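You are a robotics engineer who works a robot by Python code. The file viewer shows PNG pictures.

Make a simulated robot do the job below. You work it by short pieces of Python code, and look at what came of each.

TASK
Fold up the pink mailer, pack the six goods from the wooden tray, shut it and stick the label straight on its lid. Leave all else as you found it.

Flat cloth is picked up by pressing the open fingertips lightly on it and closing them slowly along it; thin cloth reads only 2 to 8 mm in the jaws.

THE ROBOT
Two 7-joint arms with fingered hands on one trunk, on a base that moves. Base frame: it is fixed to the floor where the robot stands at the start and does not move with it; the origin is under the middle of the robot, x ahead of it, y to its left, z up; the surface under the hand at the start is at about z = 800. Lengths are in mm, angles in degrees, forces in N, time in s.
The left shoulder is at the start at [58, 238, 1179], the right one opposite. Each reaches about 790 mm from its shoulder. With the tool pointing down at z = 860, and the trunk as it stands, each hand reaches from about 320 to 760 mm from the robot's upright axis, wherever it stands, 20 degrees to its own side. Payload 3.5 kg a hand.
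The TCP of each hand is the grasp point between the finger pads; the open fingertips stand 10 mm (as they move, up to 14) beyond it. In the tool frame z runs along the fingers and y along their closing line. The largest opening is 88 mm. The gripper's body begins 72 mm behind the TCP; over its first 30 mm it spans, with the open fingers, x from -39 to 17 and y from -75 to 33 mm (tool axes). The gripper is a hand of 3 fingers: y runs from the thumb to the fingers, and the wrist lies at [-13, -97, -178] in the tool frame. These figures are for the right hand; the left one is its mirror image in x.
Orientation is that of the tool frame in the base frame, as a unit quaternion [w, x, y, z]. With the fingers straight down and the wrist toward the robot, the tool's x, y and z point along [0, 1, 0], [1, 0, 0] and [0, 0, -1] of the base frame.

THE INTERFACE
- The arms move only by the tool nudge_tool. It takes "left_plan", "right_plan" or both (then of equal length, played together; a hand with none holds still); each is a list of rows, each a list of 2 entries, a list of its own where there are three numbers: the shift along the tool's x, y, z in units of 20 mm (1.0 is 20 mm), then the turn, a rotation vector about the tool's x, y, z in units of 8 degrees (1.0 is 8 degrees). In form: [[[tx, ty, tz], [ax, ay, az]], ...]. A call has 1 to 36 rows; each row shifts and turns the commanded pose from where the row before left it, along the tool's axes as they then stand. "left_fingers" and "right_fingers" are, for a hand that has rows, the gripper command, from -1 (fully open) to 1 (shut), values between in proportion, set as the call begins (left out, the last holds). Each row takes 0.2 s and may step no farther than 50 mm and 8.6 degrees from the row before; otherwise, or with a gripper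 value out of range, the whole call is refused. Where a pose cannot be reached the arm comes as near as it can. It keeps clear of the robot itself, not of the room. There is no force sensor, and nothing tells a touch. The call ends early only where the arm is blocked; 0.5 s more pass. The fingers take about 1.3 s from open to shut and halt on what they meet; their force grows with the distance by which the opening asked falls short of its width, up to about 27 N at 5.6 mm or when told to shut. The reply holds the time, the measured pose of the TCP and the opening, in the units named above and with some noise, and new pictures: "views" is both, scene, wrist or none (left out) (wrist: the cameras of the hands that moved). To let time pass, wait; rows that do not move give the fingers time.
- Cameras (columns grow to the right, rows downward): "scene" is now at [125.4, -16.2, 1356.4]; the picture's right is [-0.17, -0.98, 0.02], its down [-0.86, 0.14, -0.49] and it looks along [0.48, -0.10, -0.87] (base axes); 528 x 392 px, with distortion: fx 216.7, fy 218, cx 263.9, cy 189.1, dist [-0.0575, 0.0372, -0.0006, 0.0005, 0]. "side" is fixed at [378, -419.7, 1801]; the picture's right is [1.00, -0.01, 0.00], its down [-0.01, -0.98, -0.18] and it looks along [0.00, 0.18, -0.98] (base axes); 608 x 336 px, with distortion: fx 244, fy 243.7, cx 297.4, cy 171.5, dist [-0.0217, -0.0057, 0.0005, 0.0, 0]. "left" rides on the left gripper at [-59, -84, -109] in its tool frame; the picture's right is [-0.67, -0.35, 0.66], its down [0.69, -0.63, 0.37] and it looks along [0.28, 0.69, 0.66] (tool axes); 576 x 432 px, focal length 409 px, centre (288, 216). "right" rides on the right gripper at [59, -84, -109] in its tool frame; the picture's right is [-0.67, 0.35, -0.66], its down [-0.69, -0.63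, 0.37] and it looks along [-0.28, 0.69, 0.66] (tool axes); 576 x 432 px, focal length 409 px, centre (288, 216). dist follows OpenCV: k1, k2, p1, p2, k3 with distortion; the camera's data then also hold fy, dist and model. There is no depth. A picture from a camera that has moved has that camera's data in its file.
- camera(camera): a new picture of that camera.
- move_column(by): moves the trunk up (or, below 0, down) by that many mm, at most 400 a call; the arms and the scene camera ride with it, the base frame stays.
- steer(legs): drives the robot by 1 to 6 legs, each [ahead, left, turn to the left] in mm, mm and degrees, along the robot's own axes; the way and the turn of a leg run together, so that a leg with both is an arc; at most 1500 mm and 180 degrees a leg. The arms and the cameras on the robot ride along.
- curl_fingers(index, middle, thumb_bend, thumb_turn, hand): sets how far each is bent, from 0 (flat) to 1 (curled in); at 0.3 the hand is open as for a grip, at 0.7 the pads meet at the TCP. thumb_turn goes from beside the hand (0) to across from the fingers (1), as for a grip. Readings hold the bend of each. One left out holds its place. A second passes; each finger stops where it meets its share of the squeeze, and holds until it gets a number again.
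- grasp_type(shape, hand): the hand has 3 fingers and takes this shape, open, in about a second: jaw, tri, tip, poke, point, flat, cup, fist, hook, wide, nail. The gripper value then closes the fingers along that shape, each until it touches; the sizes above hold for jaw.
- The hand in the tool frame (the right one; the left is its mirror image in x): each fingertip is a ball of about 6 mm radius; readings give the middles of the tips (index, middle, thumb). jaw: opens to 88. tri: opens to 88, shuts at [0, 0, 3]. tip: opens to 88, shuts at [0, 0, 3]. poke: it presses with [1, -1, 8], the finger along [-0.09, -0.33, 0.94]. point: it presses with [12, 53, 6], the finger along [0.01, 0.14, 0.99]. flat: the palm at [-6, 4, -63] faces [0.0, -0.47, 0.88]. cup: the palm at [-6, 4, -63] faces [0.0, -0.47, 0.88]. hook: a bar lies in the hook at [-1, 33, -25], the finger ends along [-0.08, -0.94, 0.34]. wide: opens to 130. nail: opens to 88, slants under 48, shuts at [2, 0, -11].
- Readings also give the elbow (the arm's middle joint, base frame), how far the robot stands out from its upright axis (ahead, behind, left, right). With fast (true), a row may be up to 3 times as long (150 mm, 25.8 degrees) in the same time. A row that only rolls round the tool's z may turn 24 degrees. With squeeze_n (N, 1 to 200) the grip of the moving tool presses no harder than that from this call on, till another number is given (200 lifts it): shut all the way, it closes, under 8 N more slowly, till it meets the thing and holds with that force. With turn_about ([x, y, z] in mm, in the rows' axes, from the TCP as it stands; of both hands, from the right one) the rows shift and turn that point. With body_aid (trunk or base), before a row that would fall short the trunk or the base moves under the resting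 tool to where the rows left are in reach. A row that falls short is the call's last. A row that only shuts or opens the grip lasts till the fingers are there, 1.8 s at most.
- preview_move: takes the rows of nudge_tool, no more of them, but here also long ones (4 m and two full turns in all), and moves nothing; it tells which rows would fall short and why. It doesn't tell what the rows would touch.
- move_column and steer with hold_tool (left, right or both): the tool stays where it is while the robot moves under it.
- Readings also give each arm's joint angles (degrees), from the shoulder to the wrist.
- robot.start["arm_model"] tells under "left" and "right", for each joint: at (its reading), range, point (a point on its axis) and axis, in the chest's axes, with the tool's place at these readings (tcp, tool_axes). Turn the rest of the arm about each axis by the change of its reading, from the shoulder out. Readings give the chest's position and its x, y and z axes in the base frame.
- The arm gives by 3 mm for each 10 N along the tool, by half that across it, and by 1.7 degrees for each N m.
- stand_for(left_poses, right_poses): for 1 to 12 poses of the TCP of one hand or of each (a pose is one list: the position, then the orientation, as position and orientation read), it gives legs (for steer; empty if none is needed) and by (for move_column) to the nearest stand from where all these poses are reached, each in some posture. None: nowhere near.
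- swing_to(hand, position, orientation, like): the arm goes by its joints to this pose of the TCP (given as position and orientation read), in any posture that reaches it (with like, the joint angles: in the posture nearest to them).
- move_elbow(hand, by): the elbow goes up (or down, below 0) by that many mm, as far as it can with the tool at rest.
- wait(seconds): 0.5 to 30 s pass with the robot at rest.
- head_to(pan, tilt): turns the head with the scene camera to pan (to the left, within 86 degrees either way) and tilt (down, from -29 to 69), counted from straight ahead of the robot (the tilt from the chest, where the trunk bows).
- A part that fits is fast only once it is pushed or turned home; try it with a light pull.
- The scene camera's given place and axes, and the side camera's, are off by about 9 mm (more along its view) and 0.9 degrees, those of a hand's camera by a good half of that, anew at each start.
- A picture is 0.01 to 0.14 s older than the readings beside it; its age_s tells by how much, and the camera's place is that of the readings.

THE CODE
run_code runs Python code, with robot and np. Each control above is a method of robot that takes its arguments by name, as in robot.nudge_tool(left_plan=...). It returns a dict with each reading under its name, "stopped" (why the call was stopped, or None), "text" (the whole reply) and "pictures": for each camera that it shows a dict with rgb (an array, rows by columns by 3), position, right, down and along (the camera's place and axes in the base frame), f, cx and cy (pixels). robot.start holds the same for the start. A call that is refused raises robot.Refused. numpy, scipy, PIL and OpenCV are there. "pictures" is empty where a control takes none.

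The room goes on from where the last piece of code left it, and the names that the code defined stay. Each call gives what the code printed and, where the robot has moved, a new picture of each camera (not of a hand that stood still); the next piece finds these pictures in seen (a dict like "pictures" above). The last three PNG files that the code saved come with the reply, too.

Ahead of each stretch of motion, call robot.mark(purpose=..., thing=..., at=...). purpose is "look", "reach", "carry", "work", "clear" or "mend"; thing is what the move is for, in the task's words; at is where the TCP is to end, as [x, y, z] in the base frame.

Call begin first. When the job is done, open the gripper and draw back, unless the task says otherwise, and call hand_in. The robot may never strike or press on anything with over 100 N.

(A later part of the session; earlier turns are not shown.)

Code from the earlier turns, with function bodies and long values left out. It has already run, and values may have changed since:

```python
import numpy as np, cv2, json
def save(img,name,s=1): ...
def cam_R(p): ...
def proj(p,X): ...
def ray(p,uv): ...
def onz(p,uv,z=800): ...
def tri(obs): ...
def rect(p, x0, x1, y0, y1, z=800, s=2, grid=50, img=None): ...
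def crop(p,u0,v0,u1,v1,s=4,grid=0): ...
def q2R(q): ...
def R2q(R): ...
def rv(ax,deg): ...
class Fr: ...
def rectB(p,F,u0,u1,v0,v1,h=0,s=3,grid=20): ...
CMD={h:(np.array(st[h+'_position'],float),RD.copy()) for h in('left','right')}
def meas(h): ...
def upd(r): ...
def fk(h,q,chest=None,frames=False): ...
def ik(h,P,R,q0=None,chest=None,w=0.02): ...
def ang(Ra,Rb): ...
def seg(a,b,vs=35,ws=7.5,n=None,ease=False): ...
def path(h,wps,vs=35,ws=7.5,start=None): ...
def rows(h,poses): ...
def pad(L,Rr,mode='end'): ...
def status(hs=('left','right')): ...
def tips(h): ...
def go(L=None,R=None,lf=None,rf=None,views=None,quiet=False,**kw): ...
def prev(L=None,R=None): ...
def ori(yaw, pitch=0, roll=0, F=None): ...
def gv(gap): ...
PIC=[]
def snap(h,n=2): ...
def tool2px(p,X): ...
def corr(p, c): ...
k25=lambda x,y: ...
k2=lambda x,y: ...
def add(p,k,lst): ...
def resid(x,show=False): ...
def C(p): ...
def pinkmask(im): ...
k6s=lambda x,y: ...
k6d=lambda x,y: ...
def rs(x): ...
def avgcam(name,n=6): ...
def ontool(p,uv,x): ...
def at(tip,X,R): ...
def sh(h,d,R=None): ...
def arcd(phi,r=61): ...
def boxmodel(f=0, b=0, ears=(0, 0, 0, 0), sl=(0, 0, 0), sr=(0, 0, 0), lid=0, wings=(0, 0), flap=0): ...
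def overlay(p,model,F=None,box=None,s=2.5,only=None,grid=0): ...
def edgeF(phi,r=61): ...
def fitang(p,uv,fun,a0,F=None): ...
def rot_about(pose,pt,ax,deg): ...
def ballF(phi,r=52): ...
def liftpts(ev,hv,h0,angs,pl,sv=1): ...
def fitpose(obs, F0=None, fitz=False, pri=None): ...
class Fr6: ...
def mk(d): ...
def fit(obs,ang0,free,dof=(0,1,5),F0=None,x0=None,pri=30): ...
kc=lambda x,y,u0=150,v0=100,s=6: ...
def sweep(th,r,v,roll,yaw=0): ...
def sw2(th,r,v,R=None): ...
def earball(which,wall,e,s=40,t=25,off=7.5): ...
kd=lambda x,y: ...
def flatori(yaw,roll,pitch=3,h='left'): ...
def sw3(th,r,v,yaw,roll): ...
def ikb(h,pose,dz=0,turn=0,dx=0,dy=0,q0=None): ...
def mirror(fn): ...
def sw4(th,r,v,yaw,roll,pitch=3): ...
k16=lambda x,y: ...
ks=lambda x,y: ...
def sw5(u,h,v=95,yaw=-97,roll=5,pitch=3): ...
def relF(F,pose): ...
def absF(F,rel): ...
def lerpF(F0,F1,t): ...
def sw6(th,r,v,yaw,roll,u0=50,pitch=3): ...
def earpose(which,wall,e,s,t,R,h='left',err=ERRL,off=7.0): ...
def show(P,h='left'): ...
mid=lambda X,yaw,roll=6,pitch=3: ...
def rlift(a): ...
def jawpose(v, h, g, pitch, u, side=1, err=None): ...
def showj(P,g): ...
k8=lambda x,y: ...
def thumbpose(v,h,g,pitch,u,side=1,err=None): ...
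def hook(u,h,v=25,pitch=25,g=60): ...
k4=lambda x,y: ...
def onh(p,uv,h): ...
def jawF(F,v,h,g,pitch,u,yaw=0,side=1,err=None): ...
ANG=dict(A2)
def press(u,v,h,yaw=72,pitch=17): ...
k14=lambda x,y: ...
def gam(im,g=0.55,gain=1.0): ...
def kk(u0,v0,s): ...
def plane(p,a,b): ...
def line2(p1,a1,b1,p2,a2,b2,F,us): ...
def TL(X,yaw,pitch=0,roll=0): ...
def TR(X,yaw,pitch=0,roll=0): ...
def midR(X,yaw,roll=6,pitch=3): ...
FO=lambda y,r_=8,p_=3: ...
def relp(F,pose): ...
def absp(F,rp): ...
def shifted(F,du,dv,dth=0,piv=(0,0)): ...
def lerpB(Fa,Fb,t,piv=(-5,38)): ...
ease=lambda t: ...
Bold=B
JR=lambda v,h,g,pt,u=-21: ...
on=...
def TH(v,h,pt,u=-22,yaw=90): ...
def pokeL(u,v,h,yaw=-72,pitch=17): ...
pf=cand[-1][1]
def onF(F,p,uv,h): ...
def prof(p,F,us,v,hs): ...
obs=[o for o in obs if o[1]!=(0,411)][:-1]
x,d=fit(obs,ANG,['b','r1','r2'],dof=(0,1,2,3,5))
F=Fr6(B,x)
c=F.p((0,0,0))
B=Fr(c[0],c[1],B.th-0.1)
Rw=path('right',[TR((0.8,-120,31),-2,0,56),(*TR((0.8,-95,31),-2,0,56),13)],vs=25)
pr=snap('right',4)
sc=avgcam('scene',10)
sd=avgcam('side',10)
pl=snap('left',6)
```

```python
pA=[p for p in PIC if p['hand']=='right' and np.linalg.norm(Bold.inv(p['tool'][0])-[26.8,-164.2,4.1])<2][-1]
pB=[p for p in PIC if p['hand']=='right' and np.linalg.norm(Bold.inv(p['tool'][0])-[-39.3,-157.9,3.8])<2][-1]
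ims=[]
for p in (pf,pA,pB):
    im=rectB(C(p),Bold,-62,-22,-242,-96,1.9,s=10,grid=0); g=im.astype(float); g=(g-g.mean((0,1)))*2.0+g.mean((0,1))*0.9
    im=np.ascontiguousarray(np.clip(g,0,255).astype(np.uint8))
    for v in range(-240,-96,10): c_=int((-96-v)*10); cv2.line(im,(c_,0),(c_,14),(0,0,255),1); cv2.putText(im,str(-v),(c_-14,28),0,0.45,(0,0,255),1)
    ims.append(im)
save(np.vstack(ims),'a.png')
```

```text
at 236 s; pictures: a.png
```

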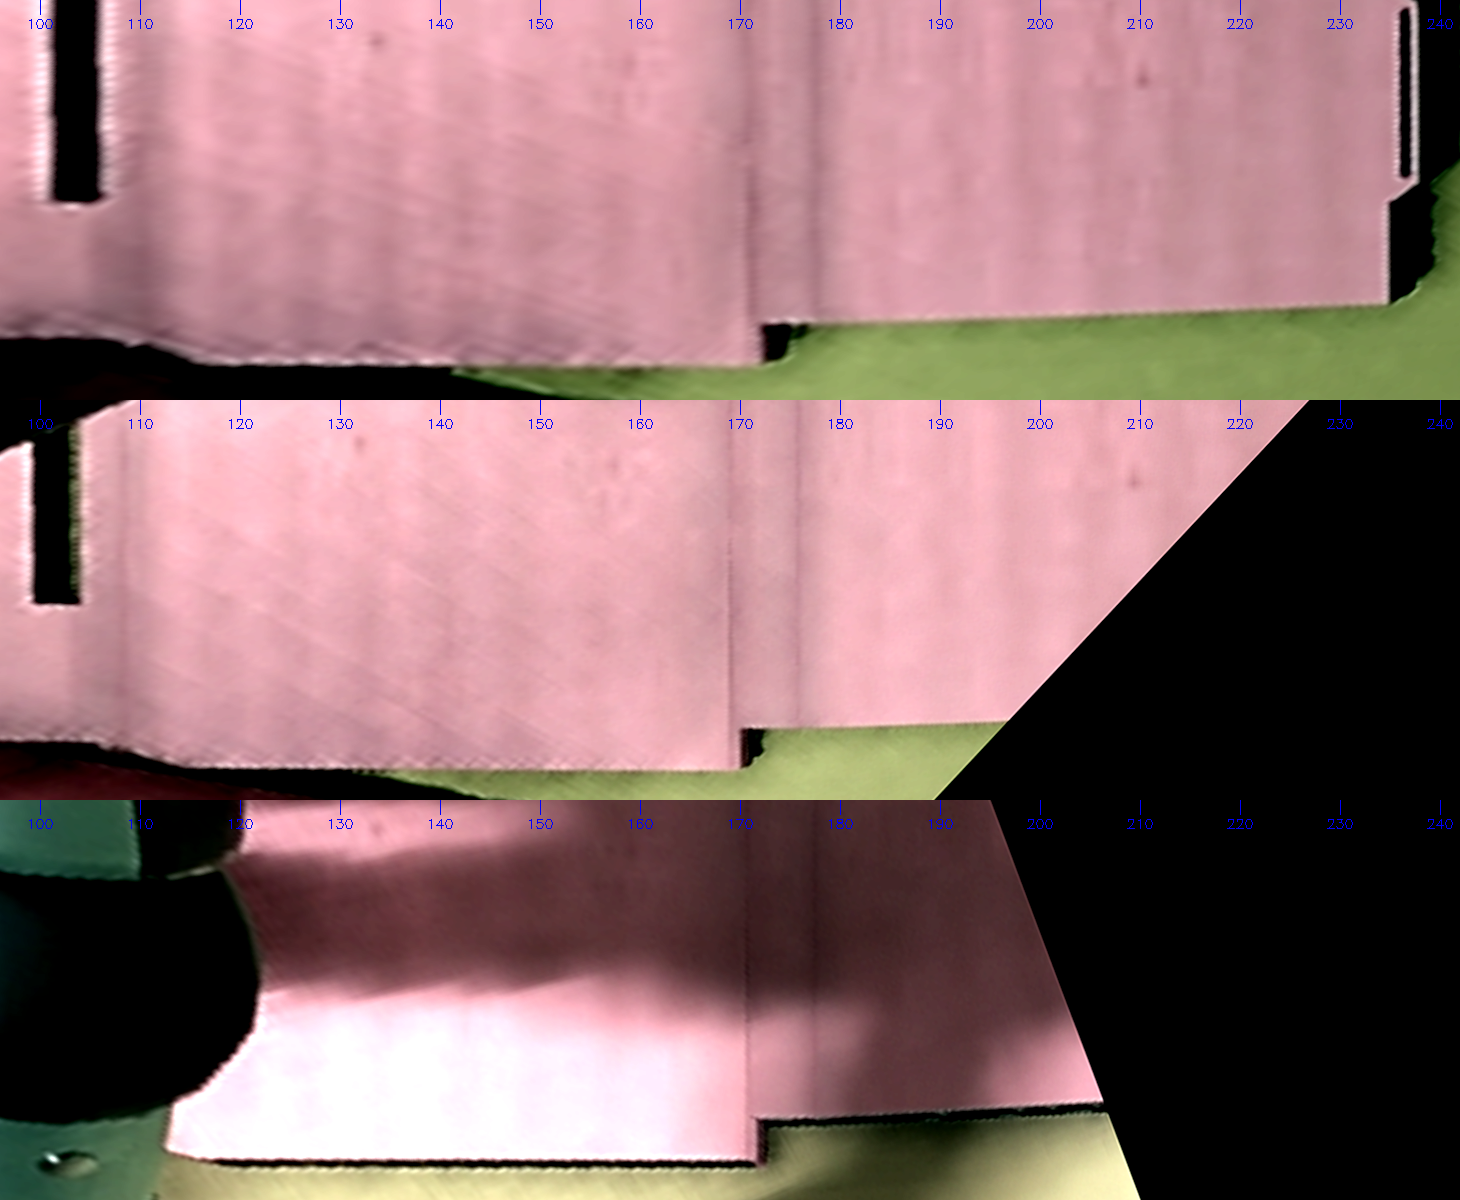

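```python
obs=[(pl,(574.5,186),'outerR',2),(pl,(564,208),'stripR',2),(pl,(444.6,386.3),'slot1-1',0),(pl,(534.5,359.3),'slot-1-1',0),(pl,(396.5,400),'slot1-1',1),(pr,(353.5,250),'floor',1),(pr,(160,409),'stripR',2),(pr,(319,139.5),'stripR',1)]
x,d=fit(obs,dict(ANG,r1=90,r2=75),['r1'],dof=(0,1,2,5))
F=Fr6(B,x); print(F.inv(B.p(tips('right'))).round(1).tolist(),F.inv(B.p(tips('left')))[0].round(1))
c=F.p((0,0,0)); B=Fr(c[0],c[1],B.th+x[5]); status()
```

```text
pose [ 2.2  5.9  0.8  0.   0.  -2.3] {'r1': 90.3} res [0.7 1.6 0.5 1.3 0.3 2.9 0.6 1.4]
[[71.8, -107.0, 41.9], [73.6, -115.1, 28.1], [-69.4, -111.2, 37.5]] [  34.8 -119.    66.5]
left B [  37.2 -117.8   69.3] err [-1.6  0.8  2.4] aerr [-0.1  0.2  0.3] gap 0.0 bend [0.71, 0.93, 1.0, 1.0] q [43.9, 14.6, -27.5, 101.2, 76.9, -82.6, 2.5] elb [276.2, 219.9, 890.8]
   tips(B) [[34.8, -119.0, 67.3], [40.5, -101.5, 105.5], [28.1, -107.3, 100.5]] tool [[-2.6, -0.3, 2.0], [8.3, -3.1, -38.8], [-5.3, -3.2, -33.6]]
right B [   1.8 -100.5   31.3] err [0.1 1.5 0.3] aerr [-0.4  0.   0. ] gap 129.7 bend [0.13, 0.15, 0.0, 1.0] q [10.8, 14.0, -16.3, 119.5, 54.9, -65.4, 63.0] elb [-4.4, -312.6, 825.5]
   tips(B) [[71.8, -107.0, 42.7], [73.6, -115.1, 29.0], [-69.4, -111.2, 38.3]] tool [[5.5, 69.9, -12.2], [-10.4, 71.7, -11.1], [0.0, -71.3, -12.4]]
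at 236 s; pictures: none, as the robot has not moved
```

```python
pl0=pl
Lw=[sh('left',X) for X in[(0,1,8),(-2,10,11),(-3,16.5,8),(-3,16.5,2),(-3,16.5,-2.5)]]
robot.mark(purpose='work',thing='right side wall top of the pink mailer (press the tabs home)',at=Lw[-1][0].round().tolist())
r=go(Lw,quiet=True)
Rw=[sh('right',(0,1,0)),sh('right',(0,2,0))]+[sh('right',(0,2,0))]*3
r=go(R=Rw,rf=1,squeeze_n=16); status(['left'])
pr=snap('right',4); pl=snap('left',10)
save(np.hstack([pl['rgb'],pr['rgb']]),'c.png',1.6)
save(crop(gam(pl['rgb'],0.8,1.7),340,290,576,400,6,grid=10),'a.png')
```

```text
t 239.2
right B [  0.9 -98.6  31.8] err [-0.8  1.3  0.8] aerr [-0.4  0.   0. ] gap 122.1 bend [0.17, 0.21, 0.0, 1.0] q [11.1, 13.7, -16.4, 119.1, 54.6, -65.3, 63.0] elb [-0.3, -311.0, 821.8]
   tips(B) [[68.2, -103.8, 41.7], [64.0, -108.2, 26.0], [-67.2, -108.1, 37.9]] tool [[5.1, 67.3, -10.2], [-10.4, 63.0, -4.9], [-0.1, -68.2, -10.9]]
left B [ 35.6 -99.4  71.6] err [-0.3  2.7  7.2] aerr [-0.4  0.   0.5] gap 0.0 bend [0.71, 0.93, 1.0, 1.0] q [42.7, 17.2, -26.5, 103.1, 79.2, -82.8, 1.8] elb [274.8, 232.4, 888.6]
   tips(B) [[34.2, -100.6, 69.2], [38.7, -82.9, 107.7], [26.9, -89.0, 103.1]] tool [[-1.7, -0.1, 2.5], [8.3, -3.1, -38.8], [-4.8, -2.7, -33.8]]
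at 239 s; pictures: scene, right, left, side, c.png, a.png
```

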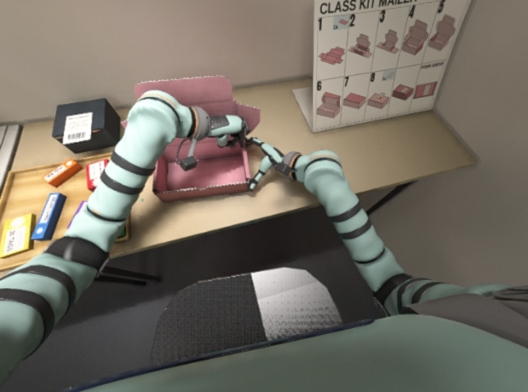

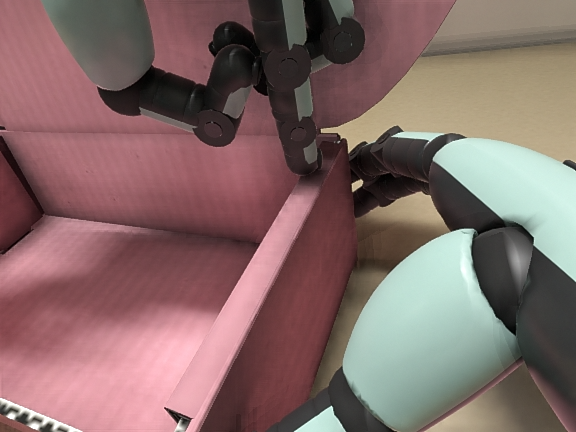

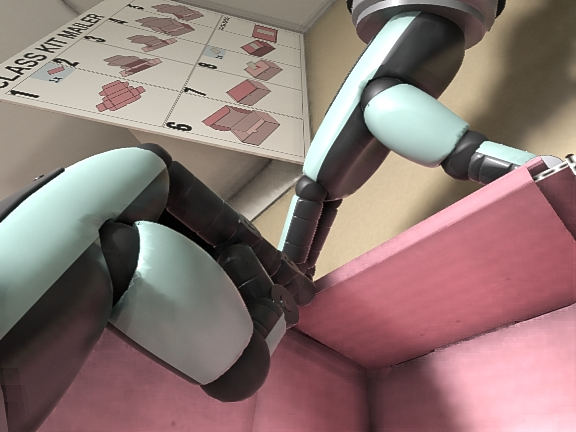

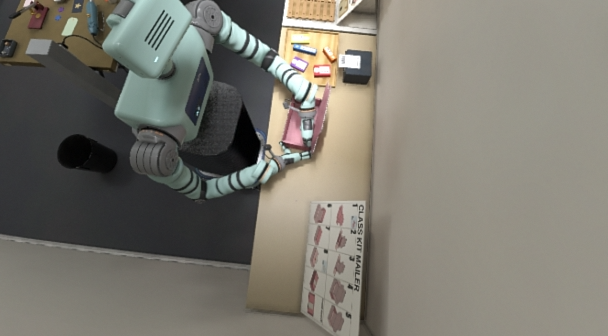

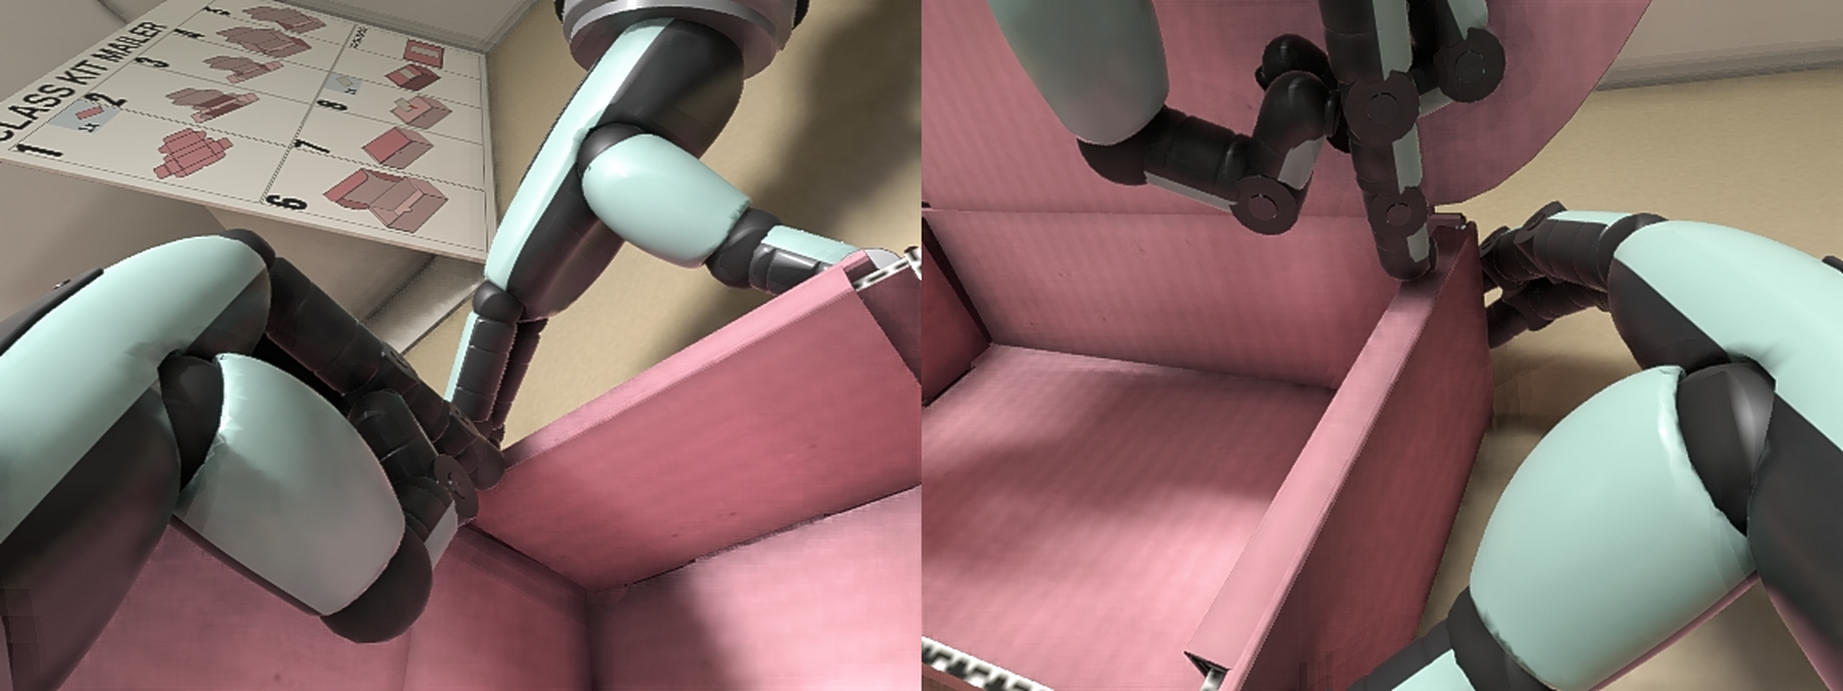

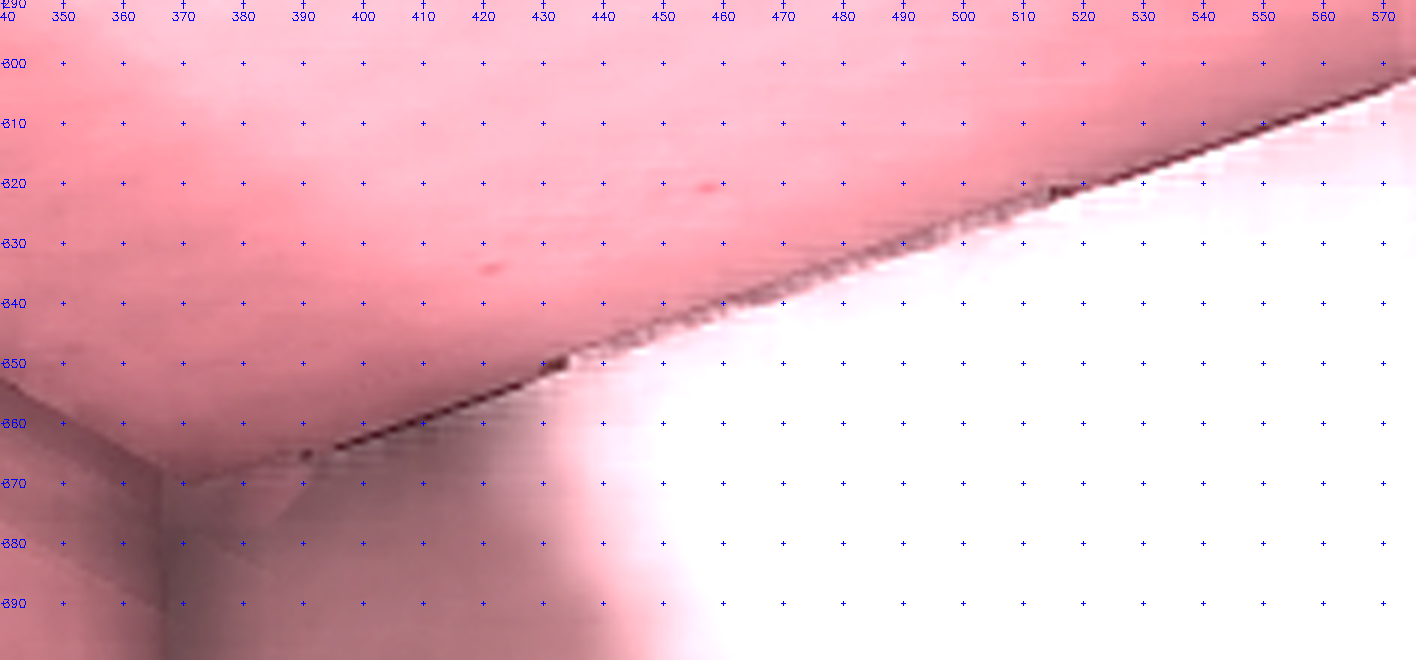

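```python
pl0=pl; pr0=pr
Lw=[sh('left',(0,0,z)) for z in(3,5.5,6,6,6,3,0,-2)]
Rw=[CMD['right']]*8
robot.mark(purpose='work',thing='right side wall top of the pink mailer (press the tabs home)',at=Lw[-1][0].round().tolist())
r=go(Lw,Rw,rf=1,squeeze_n=26)
pr=snap('right',4); pl=snap('left',10)
save(np.hstack([pl['rgb'],pr['rgb']]),'c.png',1.6)
save(crop(gam(pl['rgb'],0.8,1.7),340,290,576,400,6,grid=10),'a.png')
save(np.hstack([crop(gam(p['rgb'],0.8,1.2),506,135,576,205,9,grid=10) for p in(pl0,pl)]),'b.png')
```

```text
t 241.4
left B [ 36.6 -99.5  62.6] err [0.8 2.7 0.2] aerr [0.  0.2 0.4] gap 0.0 bend [0.71, 0.93, 1.0, 1.0] q [42.1, 17.0, -27.0, 102.7, 78.4, -82.0, 1.1] elb [270.5, 231.0, 888.2]
   tips(B) [[35.0, -101.2, 60.3], [39.8, -83.3, 98.8], [28.0, -89.3, 94.2]] tool [[-2.1, 0.4, 2.5], [8.3, -3.1, -38.8], [-4.8, -2.7, -33.8]]
right B [  1.7 -97.2  31.7] err [-0.   2.7  0.7] aerr [-0.4  0.   0. ] gap 107.6 bend [0.29, 0.28, 0.05, 1.0] q [11.0, 13.6, -16.5, 119.3, 54.4, -65.4, 63.1] elb [-3.1, -308.9, 826.7]
   tips(B) [[56.6, -95.8, 36.8], [54.8, -102.2, 24.6], [-49.7, -98.4, 31.8]] tool [[4.8, 54.9, -2.0], [-8.8, 53.1, -0.4], [-0.4, -51.4, -0.7]]
at 242 s; pictures: scene, right, left, side, c.png, a.png, b.png
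```

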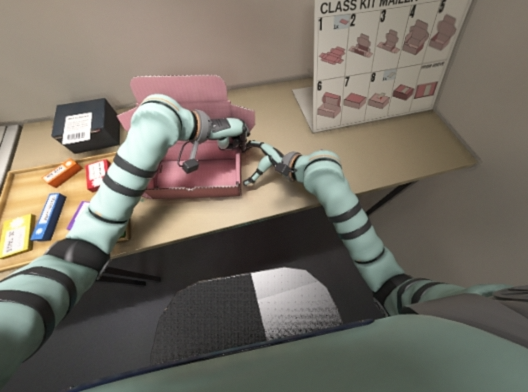

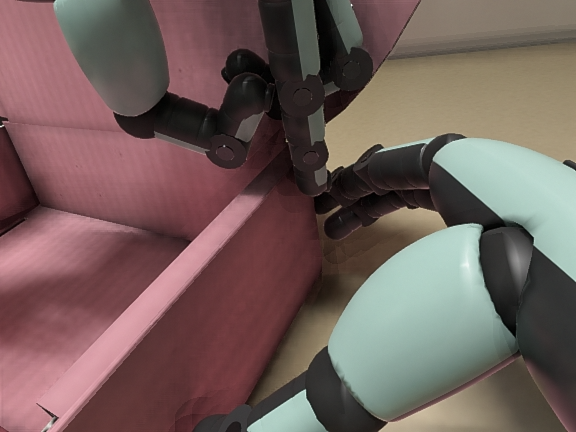

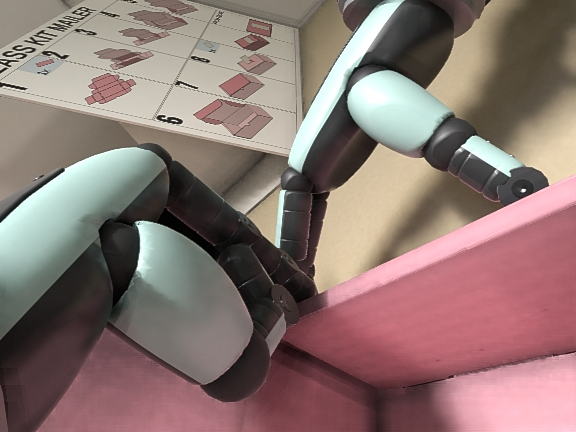

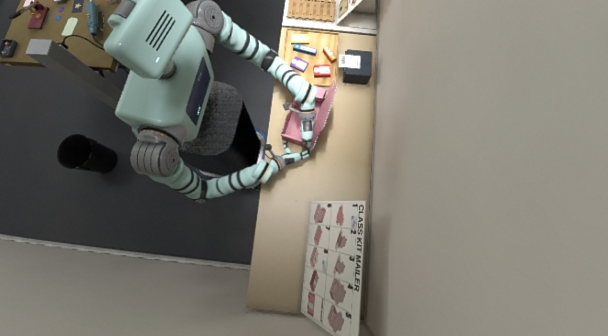

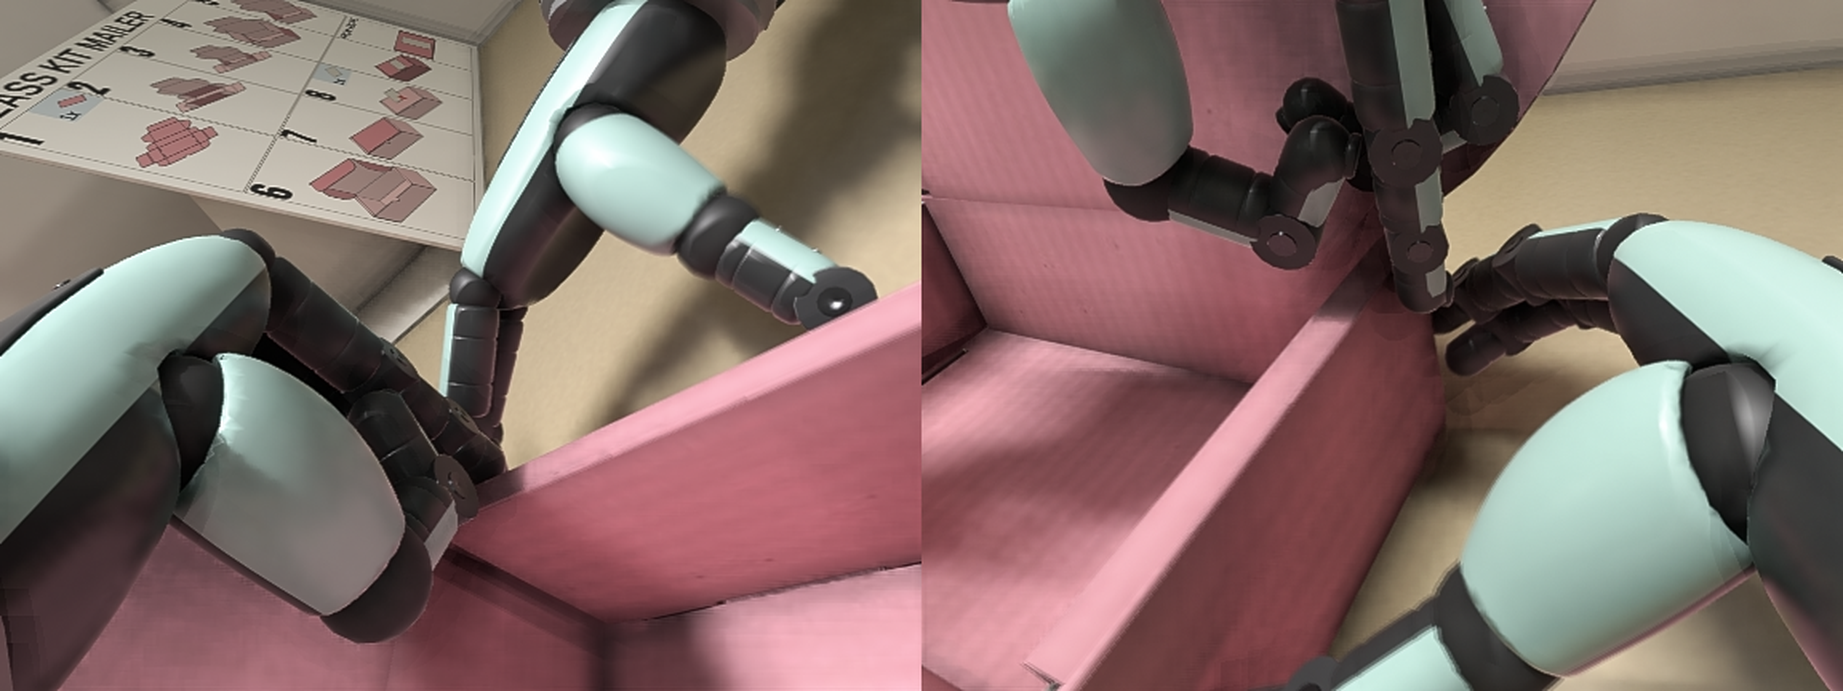

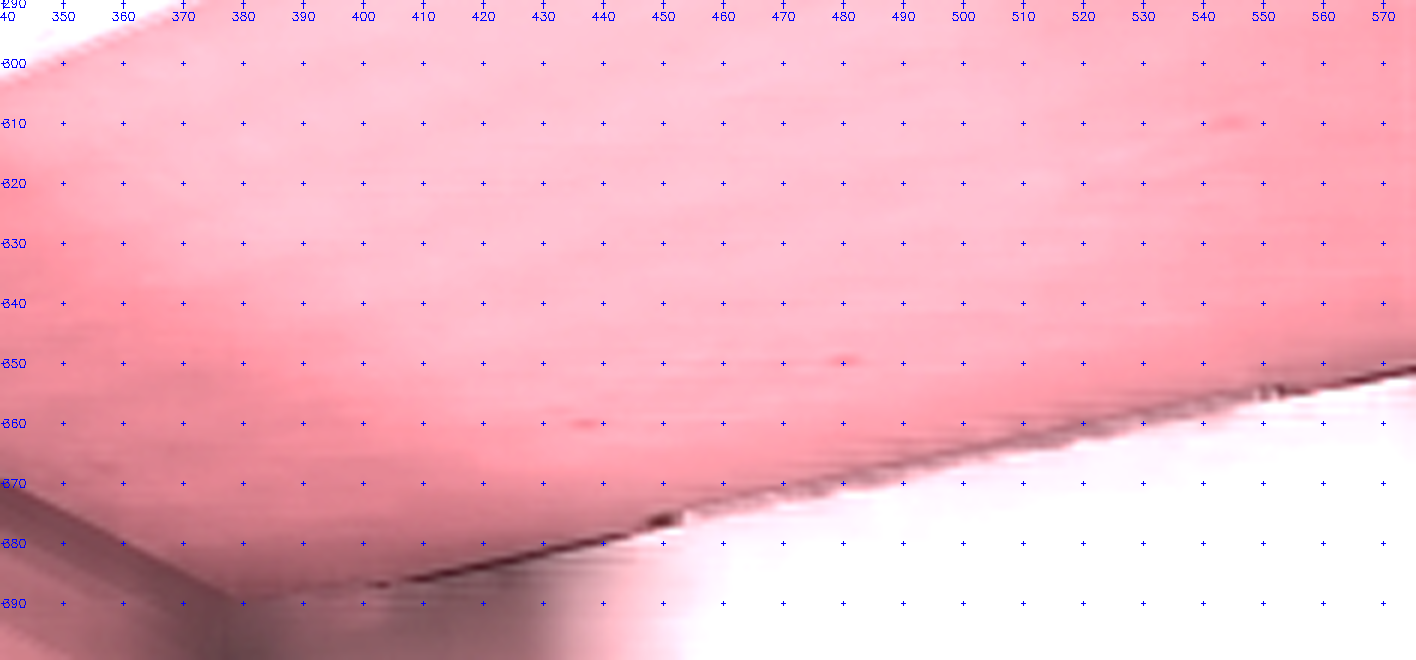

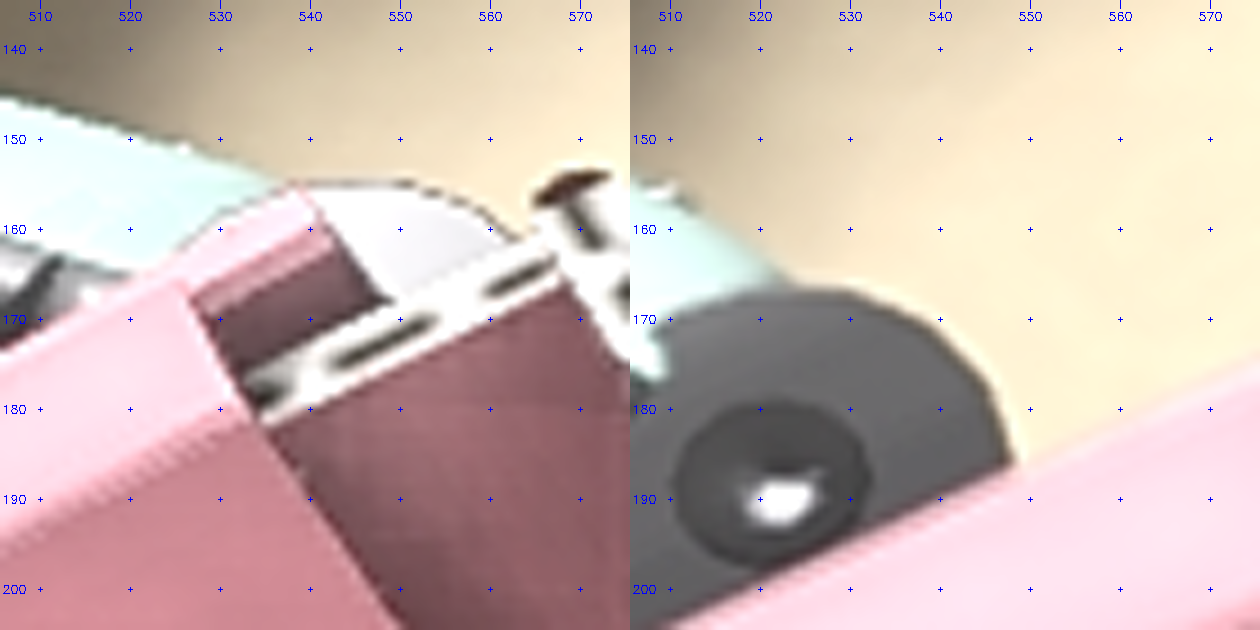

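```python
r=upd(robot.wait(seconds=0.5)); status()
pr=snap('right',4); pl=snap('left',6); sc=avgcam('scene',8); sd=avgcam('side',8)
save(np.hstack([pl['rgb'],pr['rgb']]),'c.png',1.6)
save(np.hstack([crop(sc,110,60,300,230,4,grid=10),crop(sd,265,70,350,183,6,grid=10)[:680,:,:].copy() if False else np.pad(crop(sd,265,70,350,183,6,grid=10),((0,2),(0,0),(0,0)))]),'b.png')
```

```text
left B [ 36.7 -99.5  62.5] err [0.9 2.7 0.1] aerr [0.1 0.3 0.4] gap 0.0 bend [0.71, 0.93, 1.0, 1.0] q [42.2, 17.0, -27.1, 102.6, 78.5, -82.1, 1.1] elb [272.6, 229.7, 889.4]
   tips(B) [[34.8, -100.4, 60.5], [40.0, -83.3, 98.7], [27.6, -88.7, 95.2]] tool [[-2.1, -0.4, 2.0], [8.3, -3.1, -38.8], [-5.2, -3.2, -35.1]]
right B [  1.7 -97.2  31.4] err [-0.   2.7  0.4] aerr [-0.4  0.   0. ] gap 0.1 bend [0.7, 0.71, 0.7, 1.0] q [11.0, 13.6, -16.5, 119.2, 54.4, -65.4, 63.0] elb [-3.1, -308.9, 826.7]
   tips(B) [[5.4, -92.1, 34.7], [4.0, -100.3, 22.3], [-1.2, -95.8, 30.4]] tool [[5.6, 3.7, 2.4], [-9.3, 2.3, 2.6], [0.0, -2.9, 1.7]]
at 244 s; pictures: scene, right, side, c.png, b.png
```

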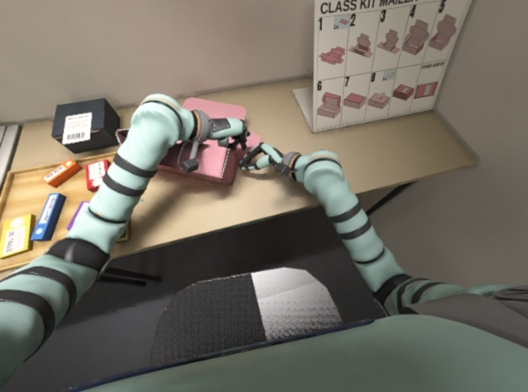

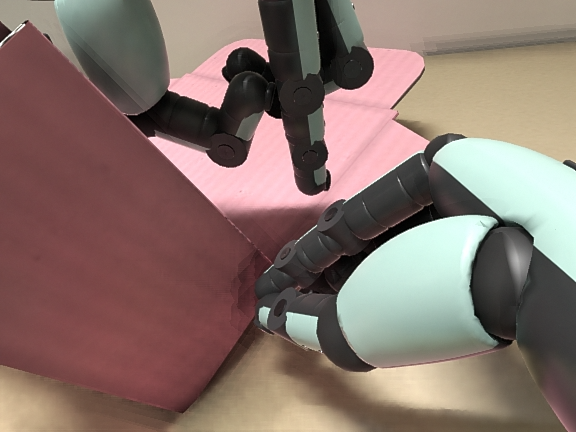

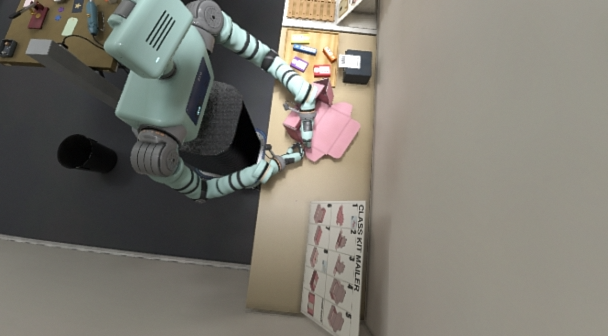

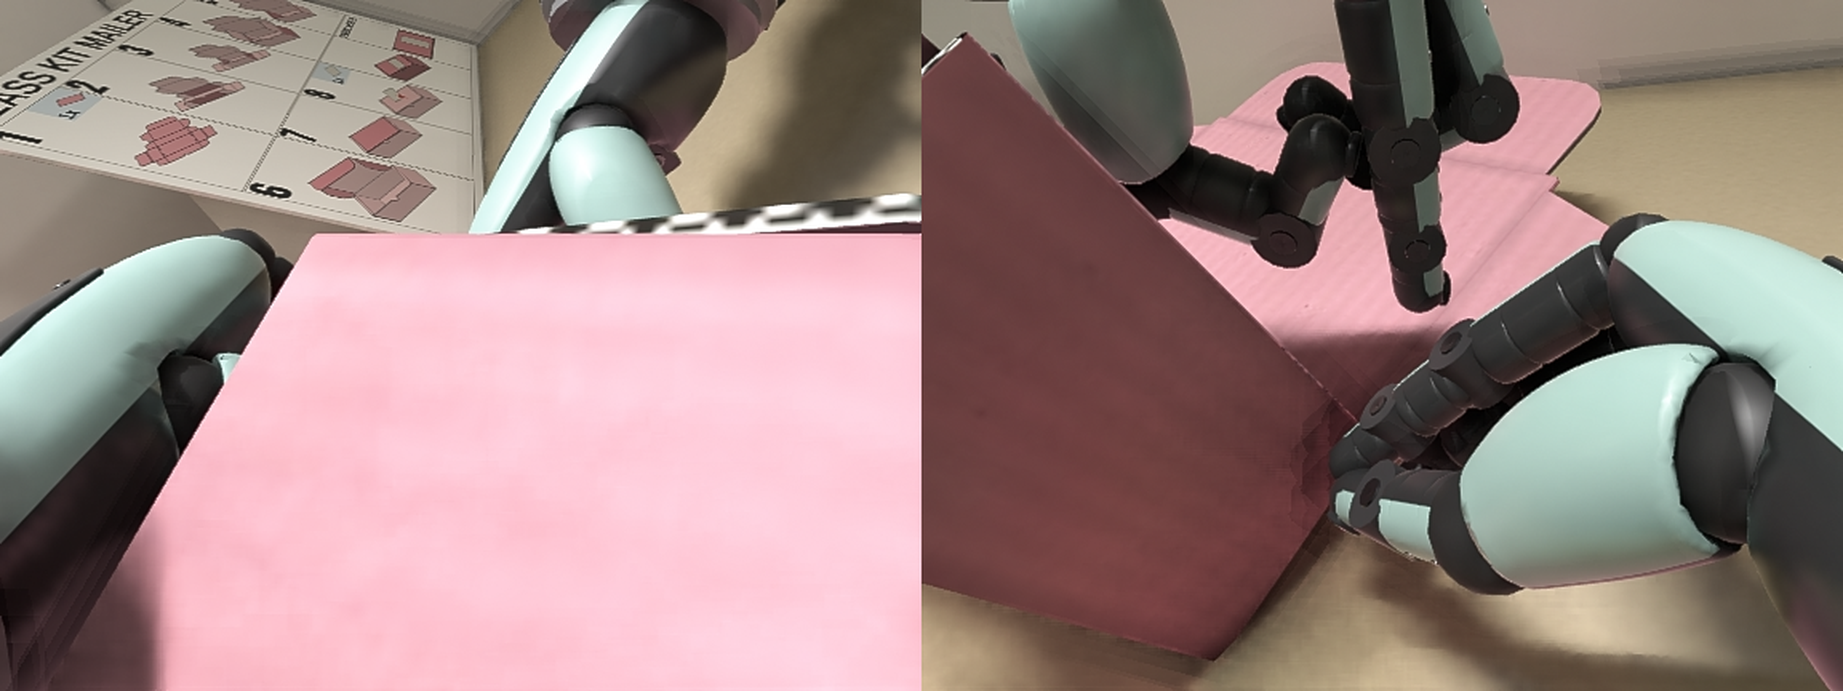

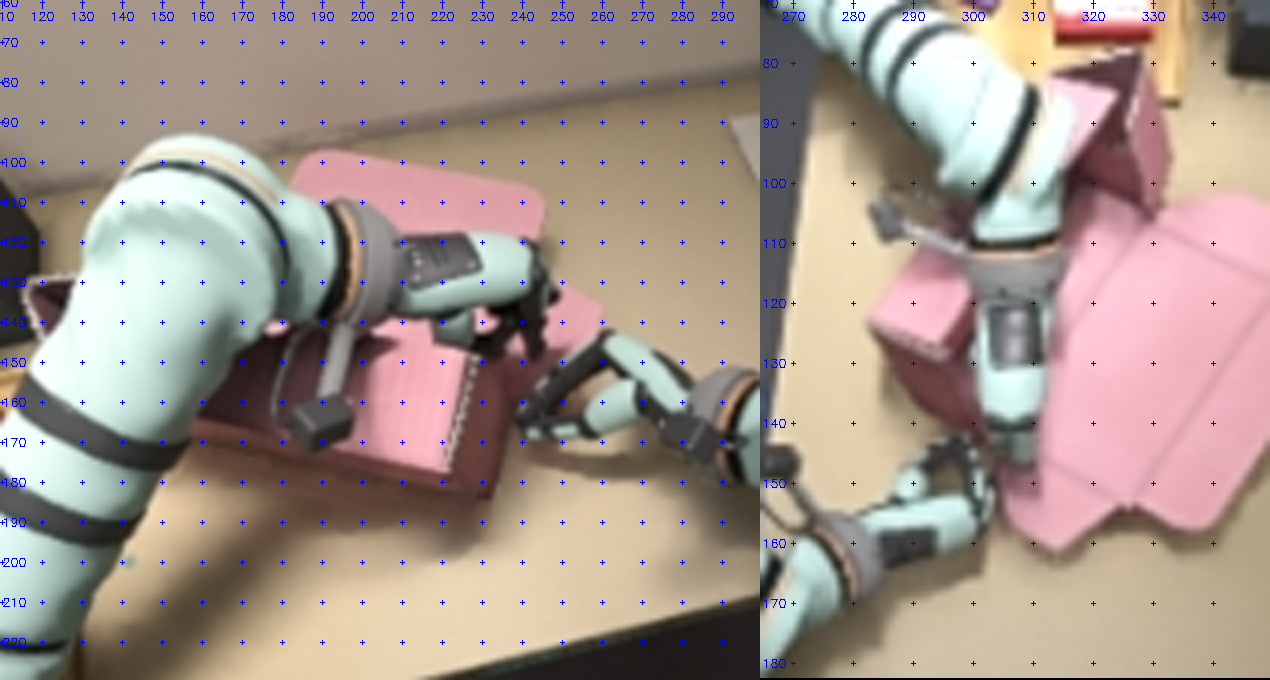

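```python
sc=avgcam('scene',12); sd=avgcam('side',12)
save(crop(sd,262,20,378,180,7,grid=10),'a.png')
save(crop(sc,0,80,290,280,4.5,grid=20),'b.png')
```

```text
at 244 s; pictures: a.png, b.png
```

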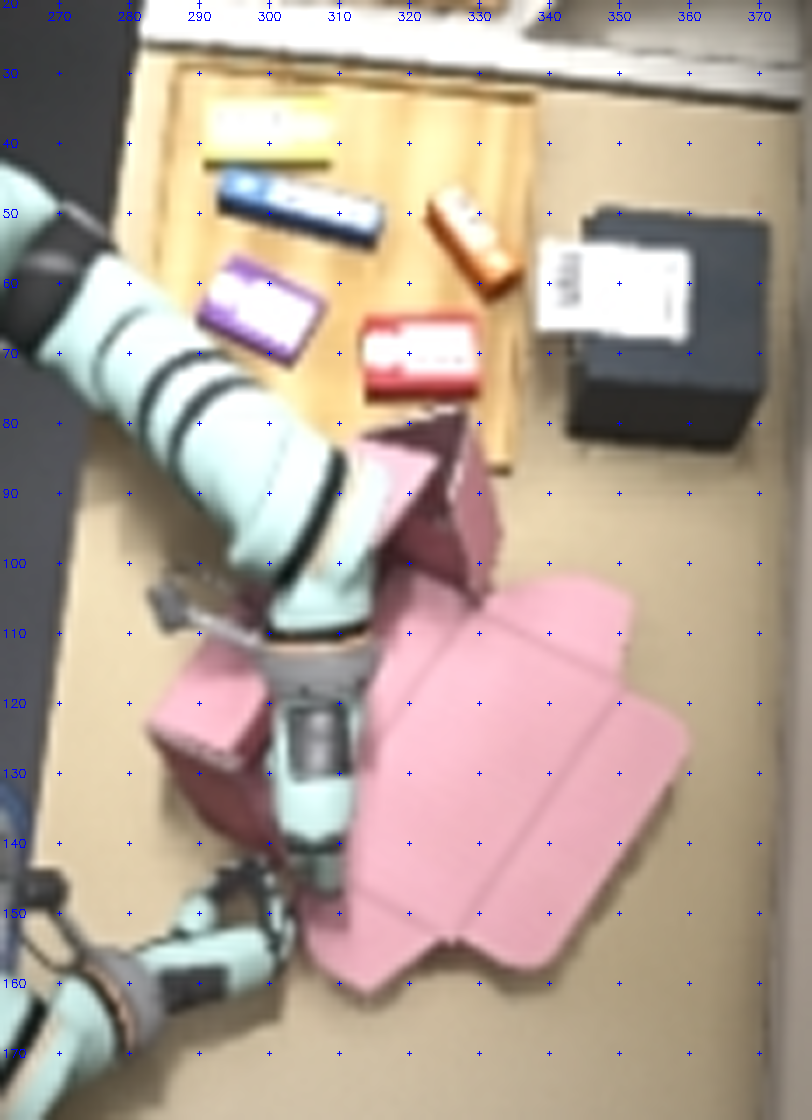

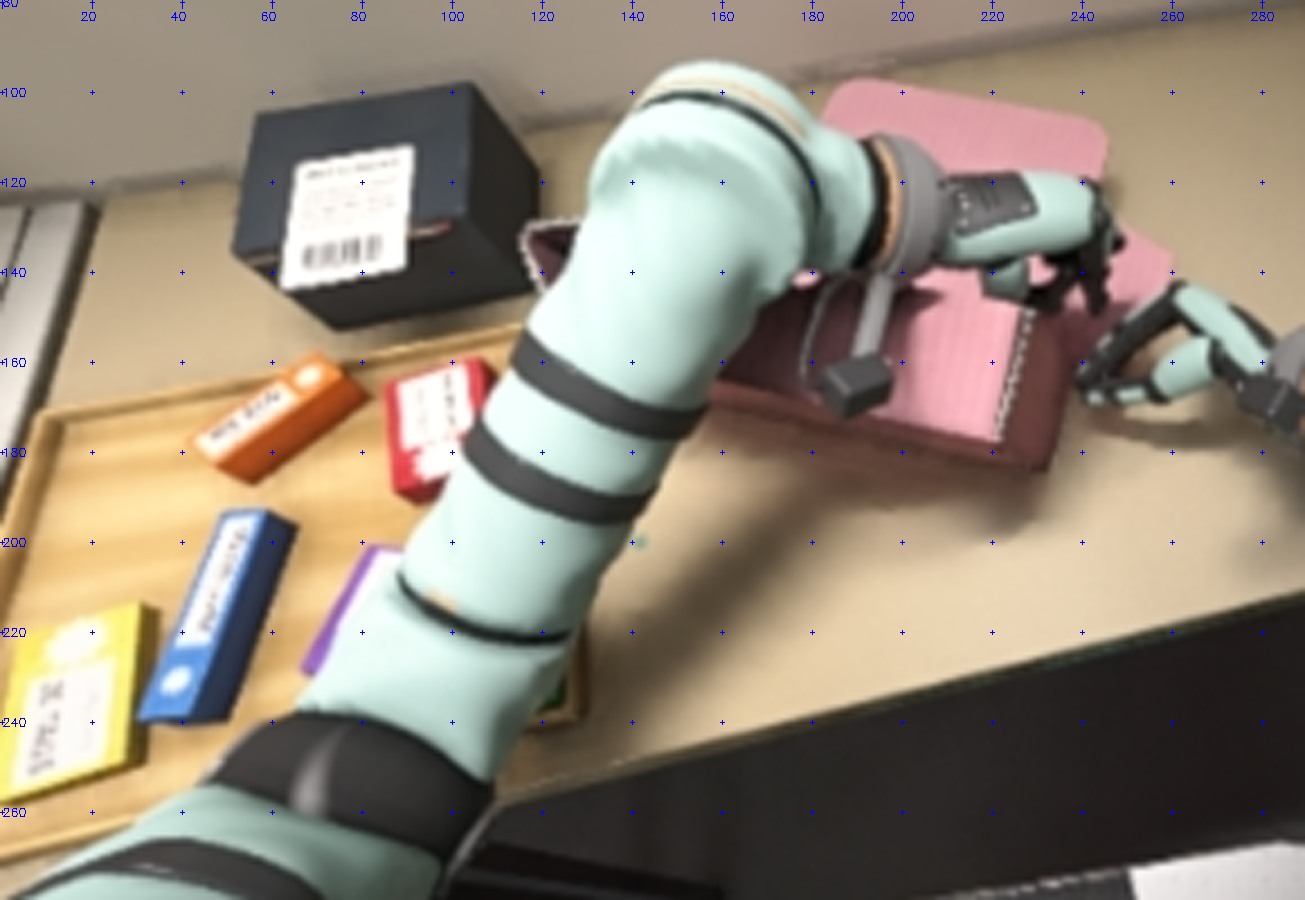

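```python
import copy
class FG:
    def __init__(s,o,R): s.o=np.array(o,float); s.R=np.array(R); s.th=float(np.degrees(np.arctan2(R[1,1],R[0,1]))-90)
    def p(s,X): return np.asarray(X,float)@s.R.T+s.o
    def inv(s,P): return (np.asarray(P,float)-s.o)@s.R
T=Fr6(B,[1,2,3,4,5,6]); print(type(T),T.o,B.p((1,2,3)))
Rb=rv([0,0,1],-33)@rv([0,1,0],85)
hinge=np.array([415,35,801.]); F0=FG(hinge-Rb@np.array([56.5,0,1]),Rb)
A=dict(ANG); A.update(b=85,lid=0,flap=0,l1=55,l2=65,l3=70,eFL=80,eBL=80,r1=90,r2=75,r3=105,f=84,wL=0,wR=0)
obs=[(sd,(330,106.5),'lid',0),(sd,(350,117),'lid',1),(sd,(326,153.5),'lid',2),(sd,(324,85),'front',1),(sd,(282.5,122.5),'floor',2),(sd,(293.5,129),'front',9),
(sc,(232,183.5),'floor',1),(sc,(221.5,177.5),'floor',2),(sc,(226,150),'front',9),(pr,(184,412),'floor',1),(pr,(26,20),'outerR',2),(pr,(397,111),'lid',2),(pl,(196,147),'front',9),(sd,(327.5,77.5),'outerL',2),(sd,(313,82),'floor',3),(sd,(333,97),'outerL',1),(sd,(325.5,92.5),'innerL',10),(sd,(330.5,106),'innerL',1),(sc,(116.5,130.5),'outerL',2)]
x,d=fit(obs,A,['f','b','lid','l1','l2','l3'],dof=(0,1,2,3,4,5),F0=F0)
F=Fr6(F0,x); m=mk(d); print(F.o.round(1),F.R.round(2))
for k in('floor','front','back','lid','outerL','innerL','outerR','eFL','eBL'): print(k,F.p(m[k][[0,1,-2,-1]]).round(0).tolist())
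save(overlay(sd,m,F,(262,60,378,180),7),'a.png'); save(overlay(sc,m,F,(90,80,290,220),5),'b.png')
save(np.hstack([overlay(pl,m,F,None,1.4),overlay(pr,m,F,None,1.4)]),'c.png')
```

```text
<class 'Fr6'> [412.49022854 -22.81873992 803.        ] [412.49022854 -22.81873992 803.        ]
pose [  3.8 -15.    8.8   1.8 -16.6  -1. ] {'f': 85.3, 'b': 80.6, 'lid': 2.7, 'l1': 55.1, 'l2': 45.3, 'l3': 58.9} res [1.9 0.9 0.7 0.3 1.2 2.9 0.7 1.4 2.9 1.1 0.3 1.2 0.3 0.8 1.6 1.  0.9 2.1
 0.4]
[409.4  20.7 854.2] [[ 0.3   0.57  0.77]
 [-0.21  0.82 -0.53]
 [-0.93 -0.01  0.37]]
floor [[489.0, 96.0, 802.0], [366.0, -80.0, 803.0], [332.0, -56.0, 908.0], [455.0, 120.0, 907.0]]
front [[453.0, 118.0, 906.0], [498.0, 87.0, 933.0], [379.0, -85.0, 934.0], [334.0, -54.0, 907.0]]
back [[487.0, 94.0, 802.0], [535.0, 60.0, 815.0], [416.0, -111.0, 816.0], [368.0, -78.0, 803.0]]
lid [[531.0, 54.0, 815.0], [617.0, -5.0, 843.0], [507.0, -165.0, 844.0], [420.0, -105.0, 816.0]]
outerL [[488.0, 96.0, 801.0], [548.0, 98.0, 820.0], [514.0, 123.0, 926.0], [454.0, 120.0, 907.0]]
innerL [[550.0, 96.0, 826.0], [534.0, 40.0, 837.0], [504.0, 61.0, 929.0], [519.0, 118.0, 923.0]]
outerR [[366.0, -80.0, 802.0], [414.0, -113.0, 825.0], [380.0, -89.0, 931.0], [332.0, -56.0, 908.0]]
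eFL [[455.0, 116.0, 908.0], [477.0, 111.0, 865.0], [507.0, 86.0, 907.0], [496.0, 88.0, 932.0]]
eBL [[489.0, 92.0, 802.0], [486.0, 105.0, 849.0], [530.0, 70.0, 840.0], [534.0, 61.0, 814.0]]
at 244 s; pictures: a.png, b.png, c.png
```

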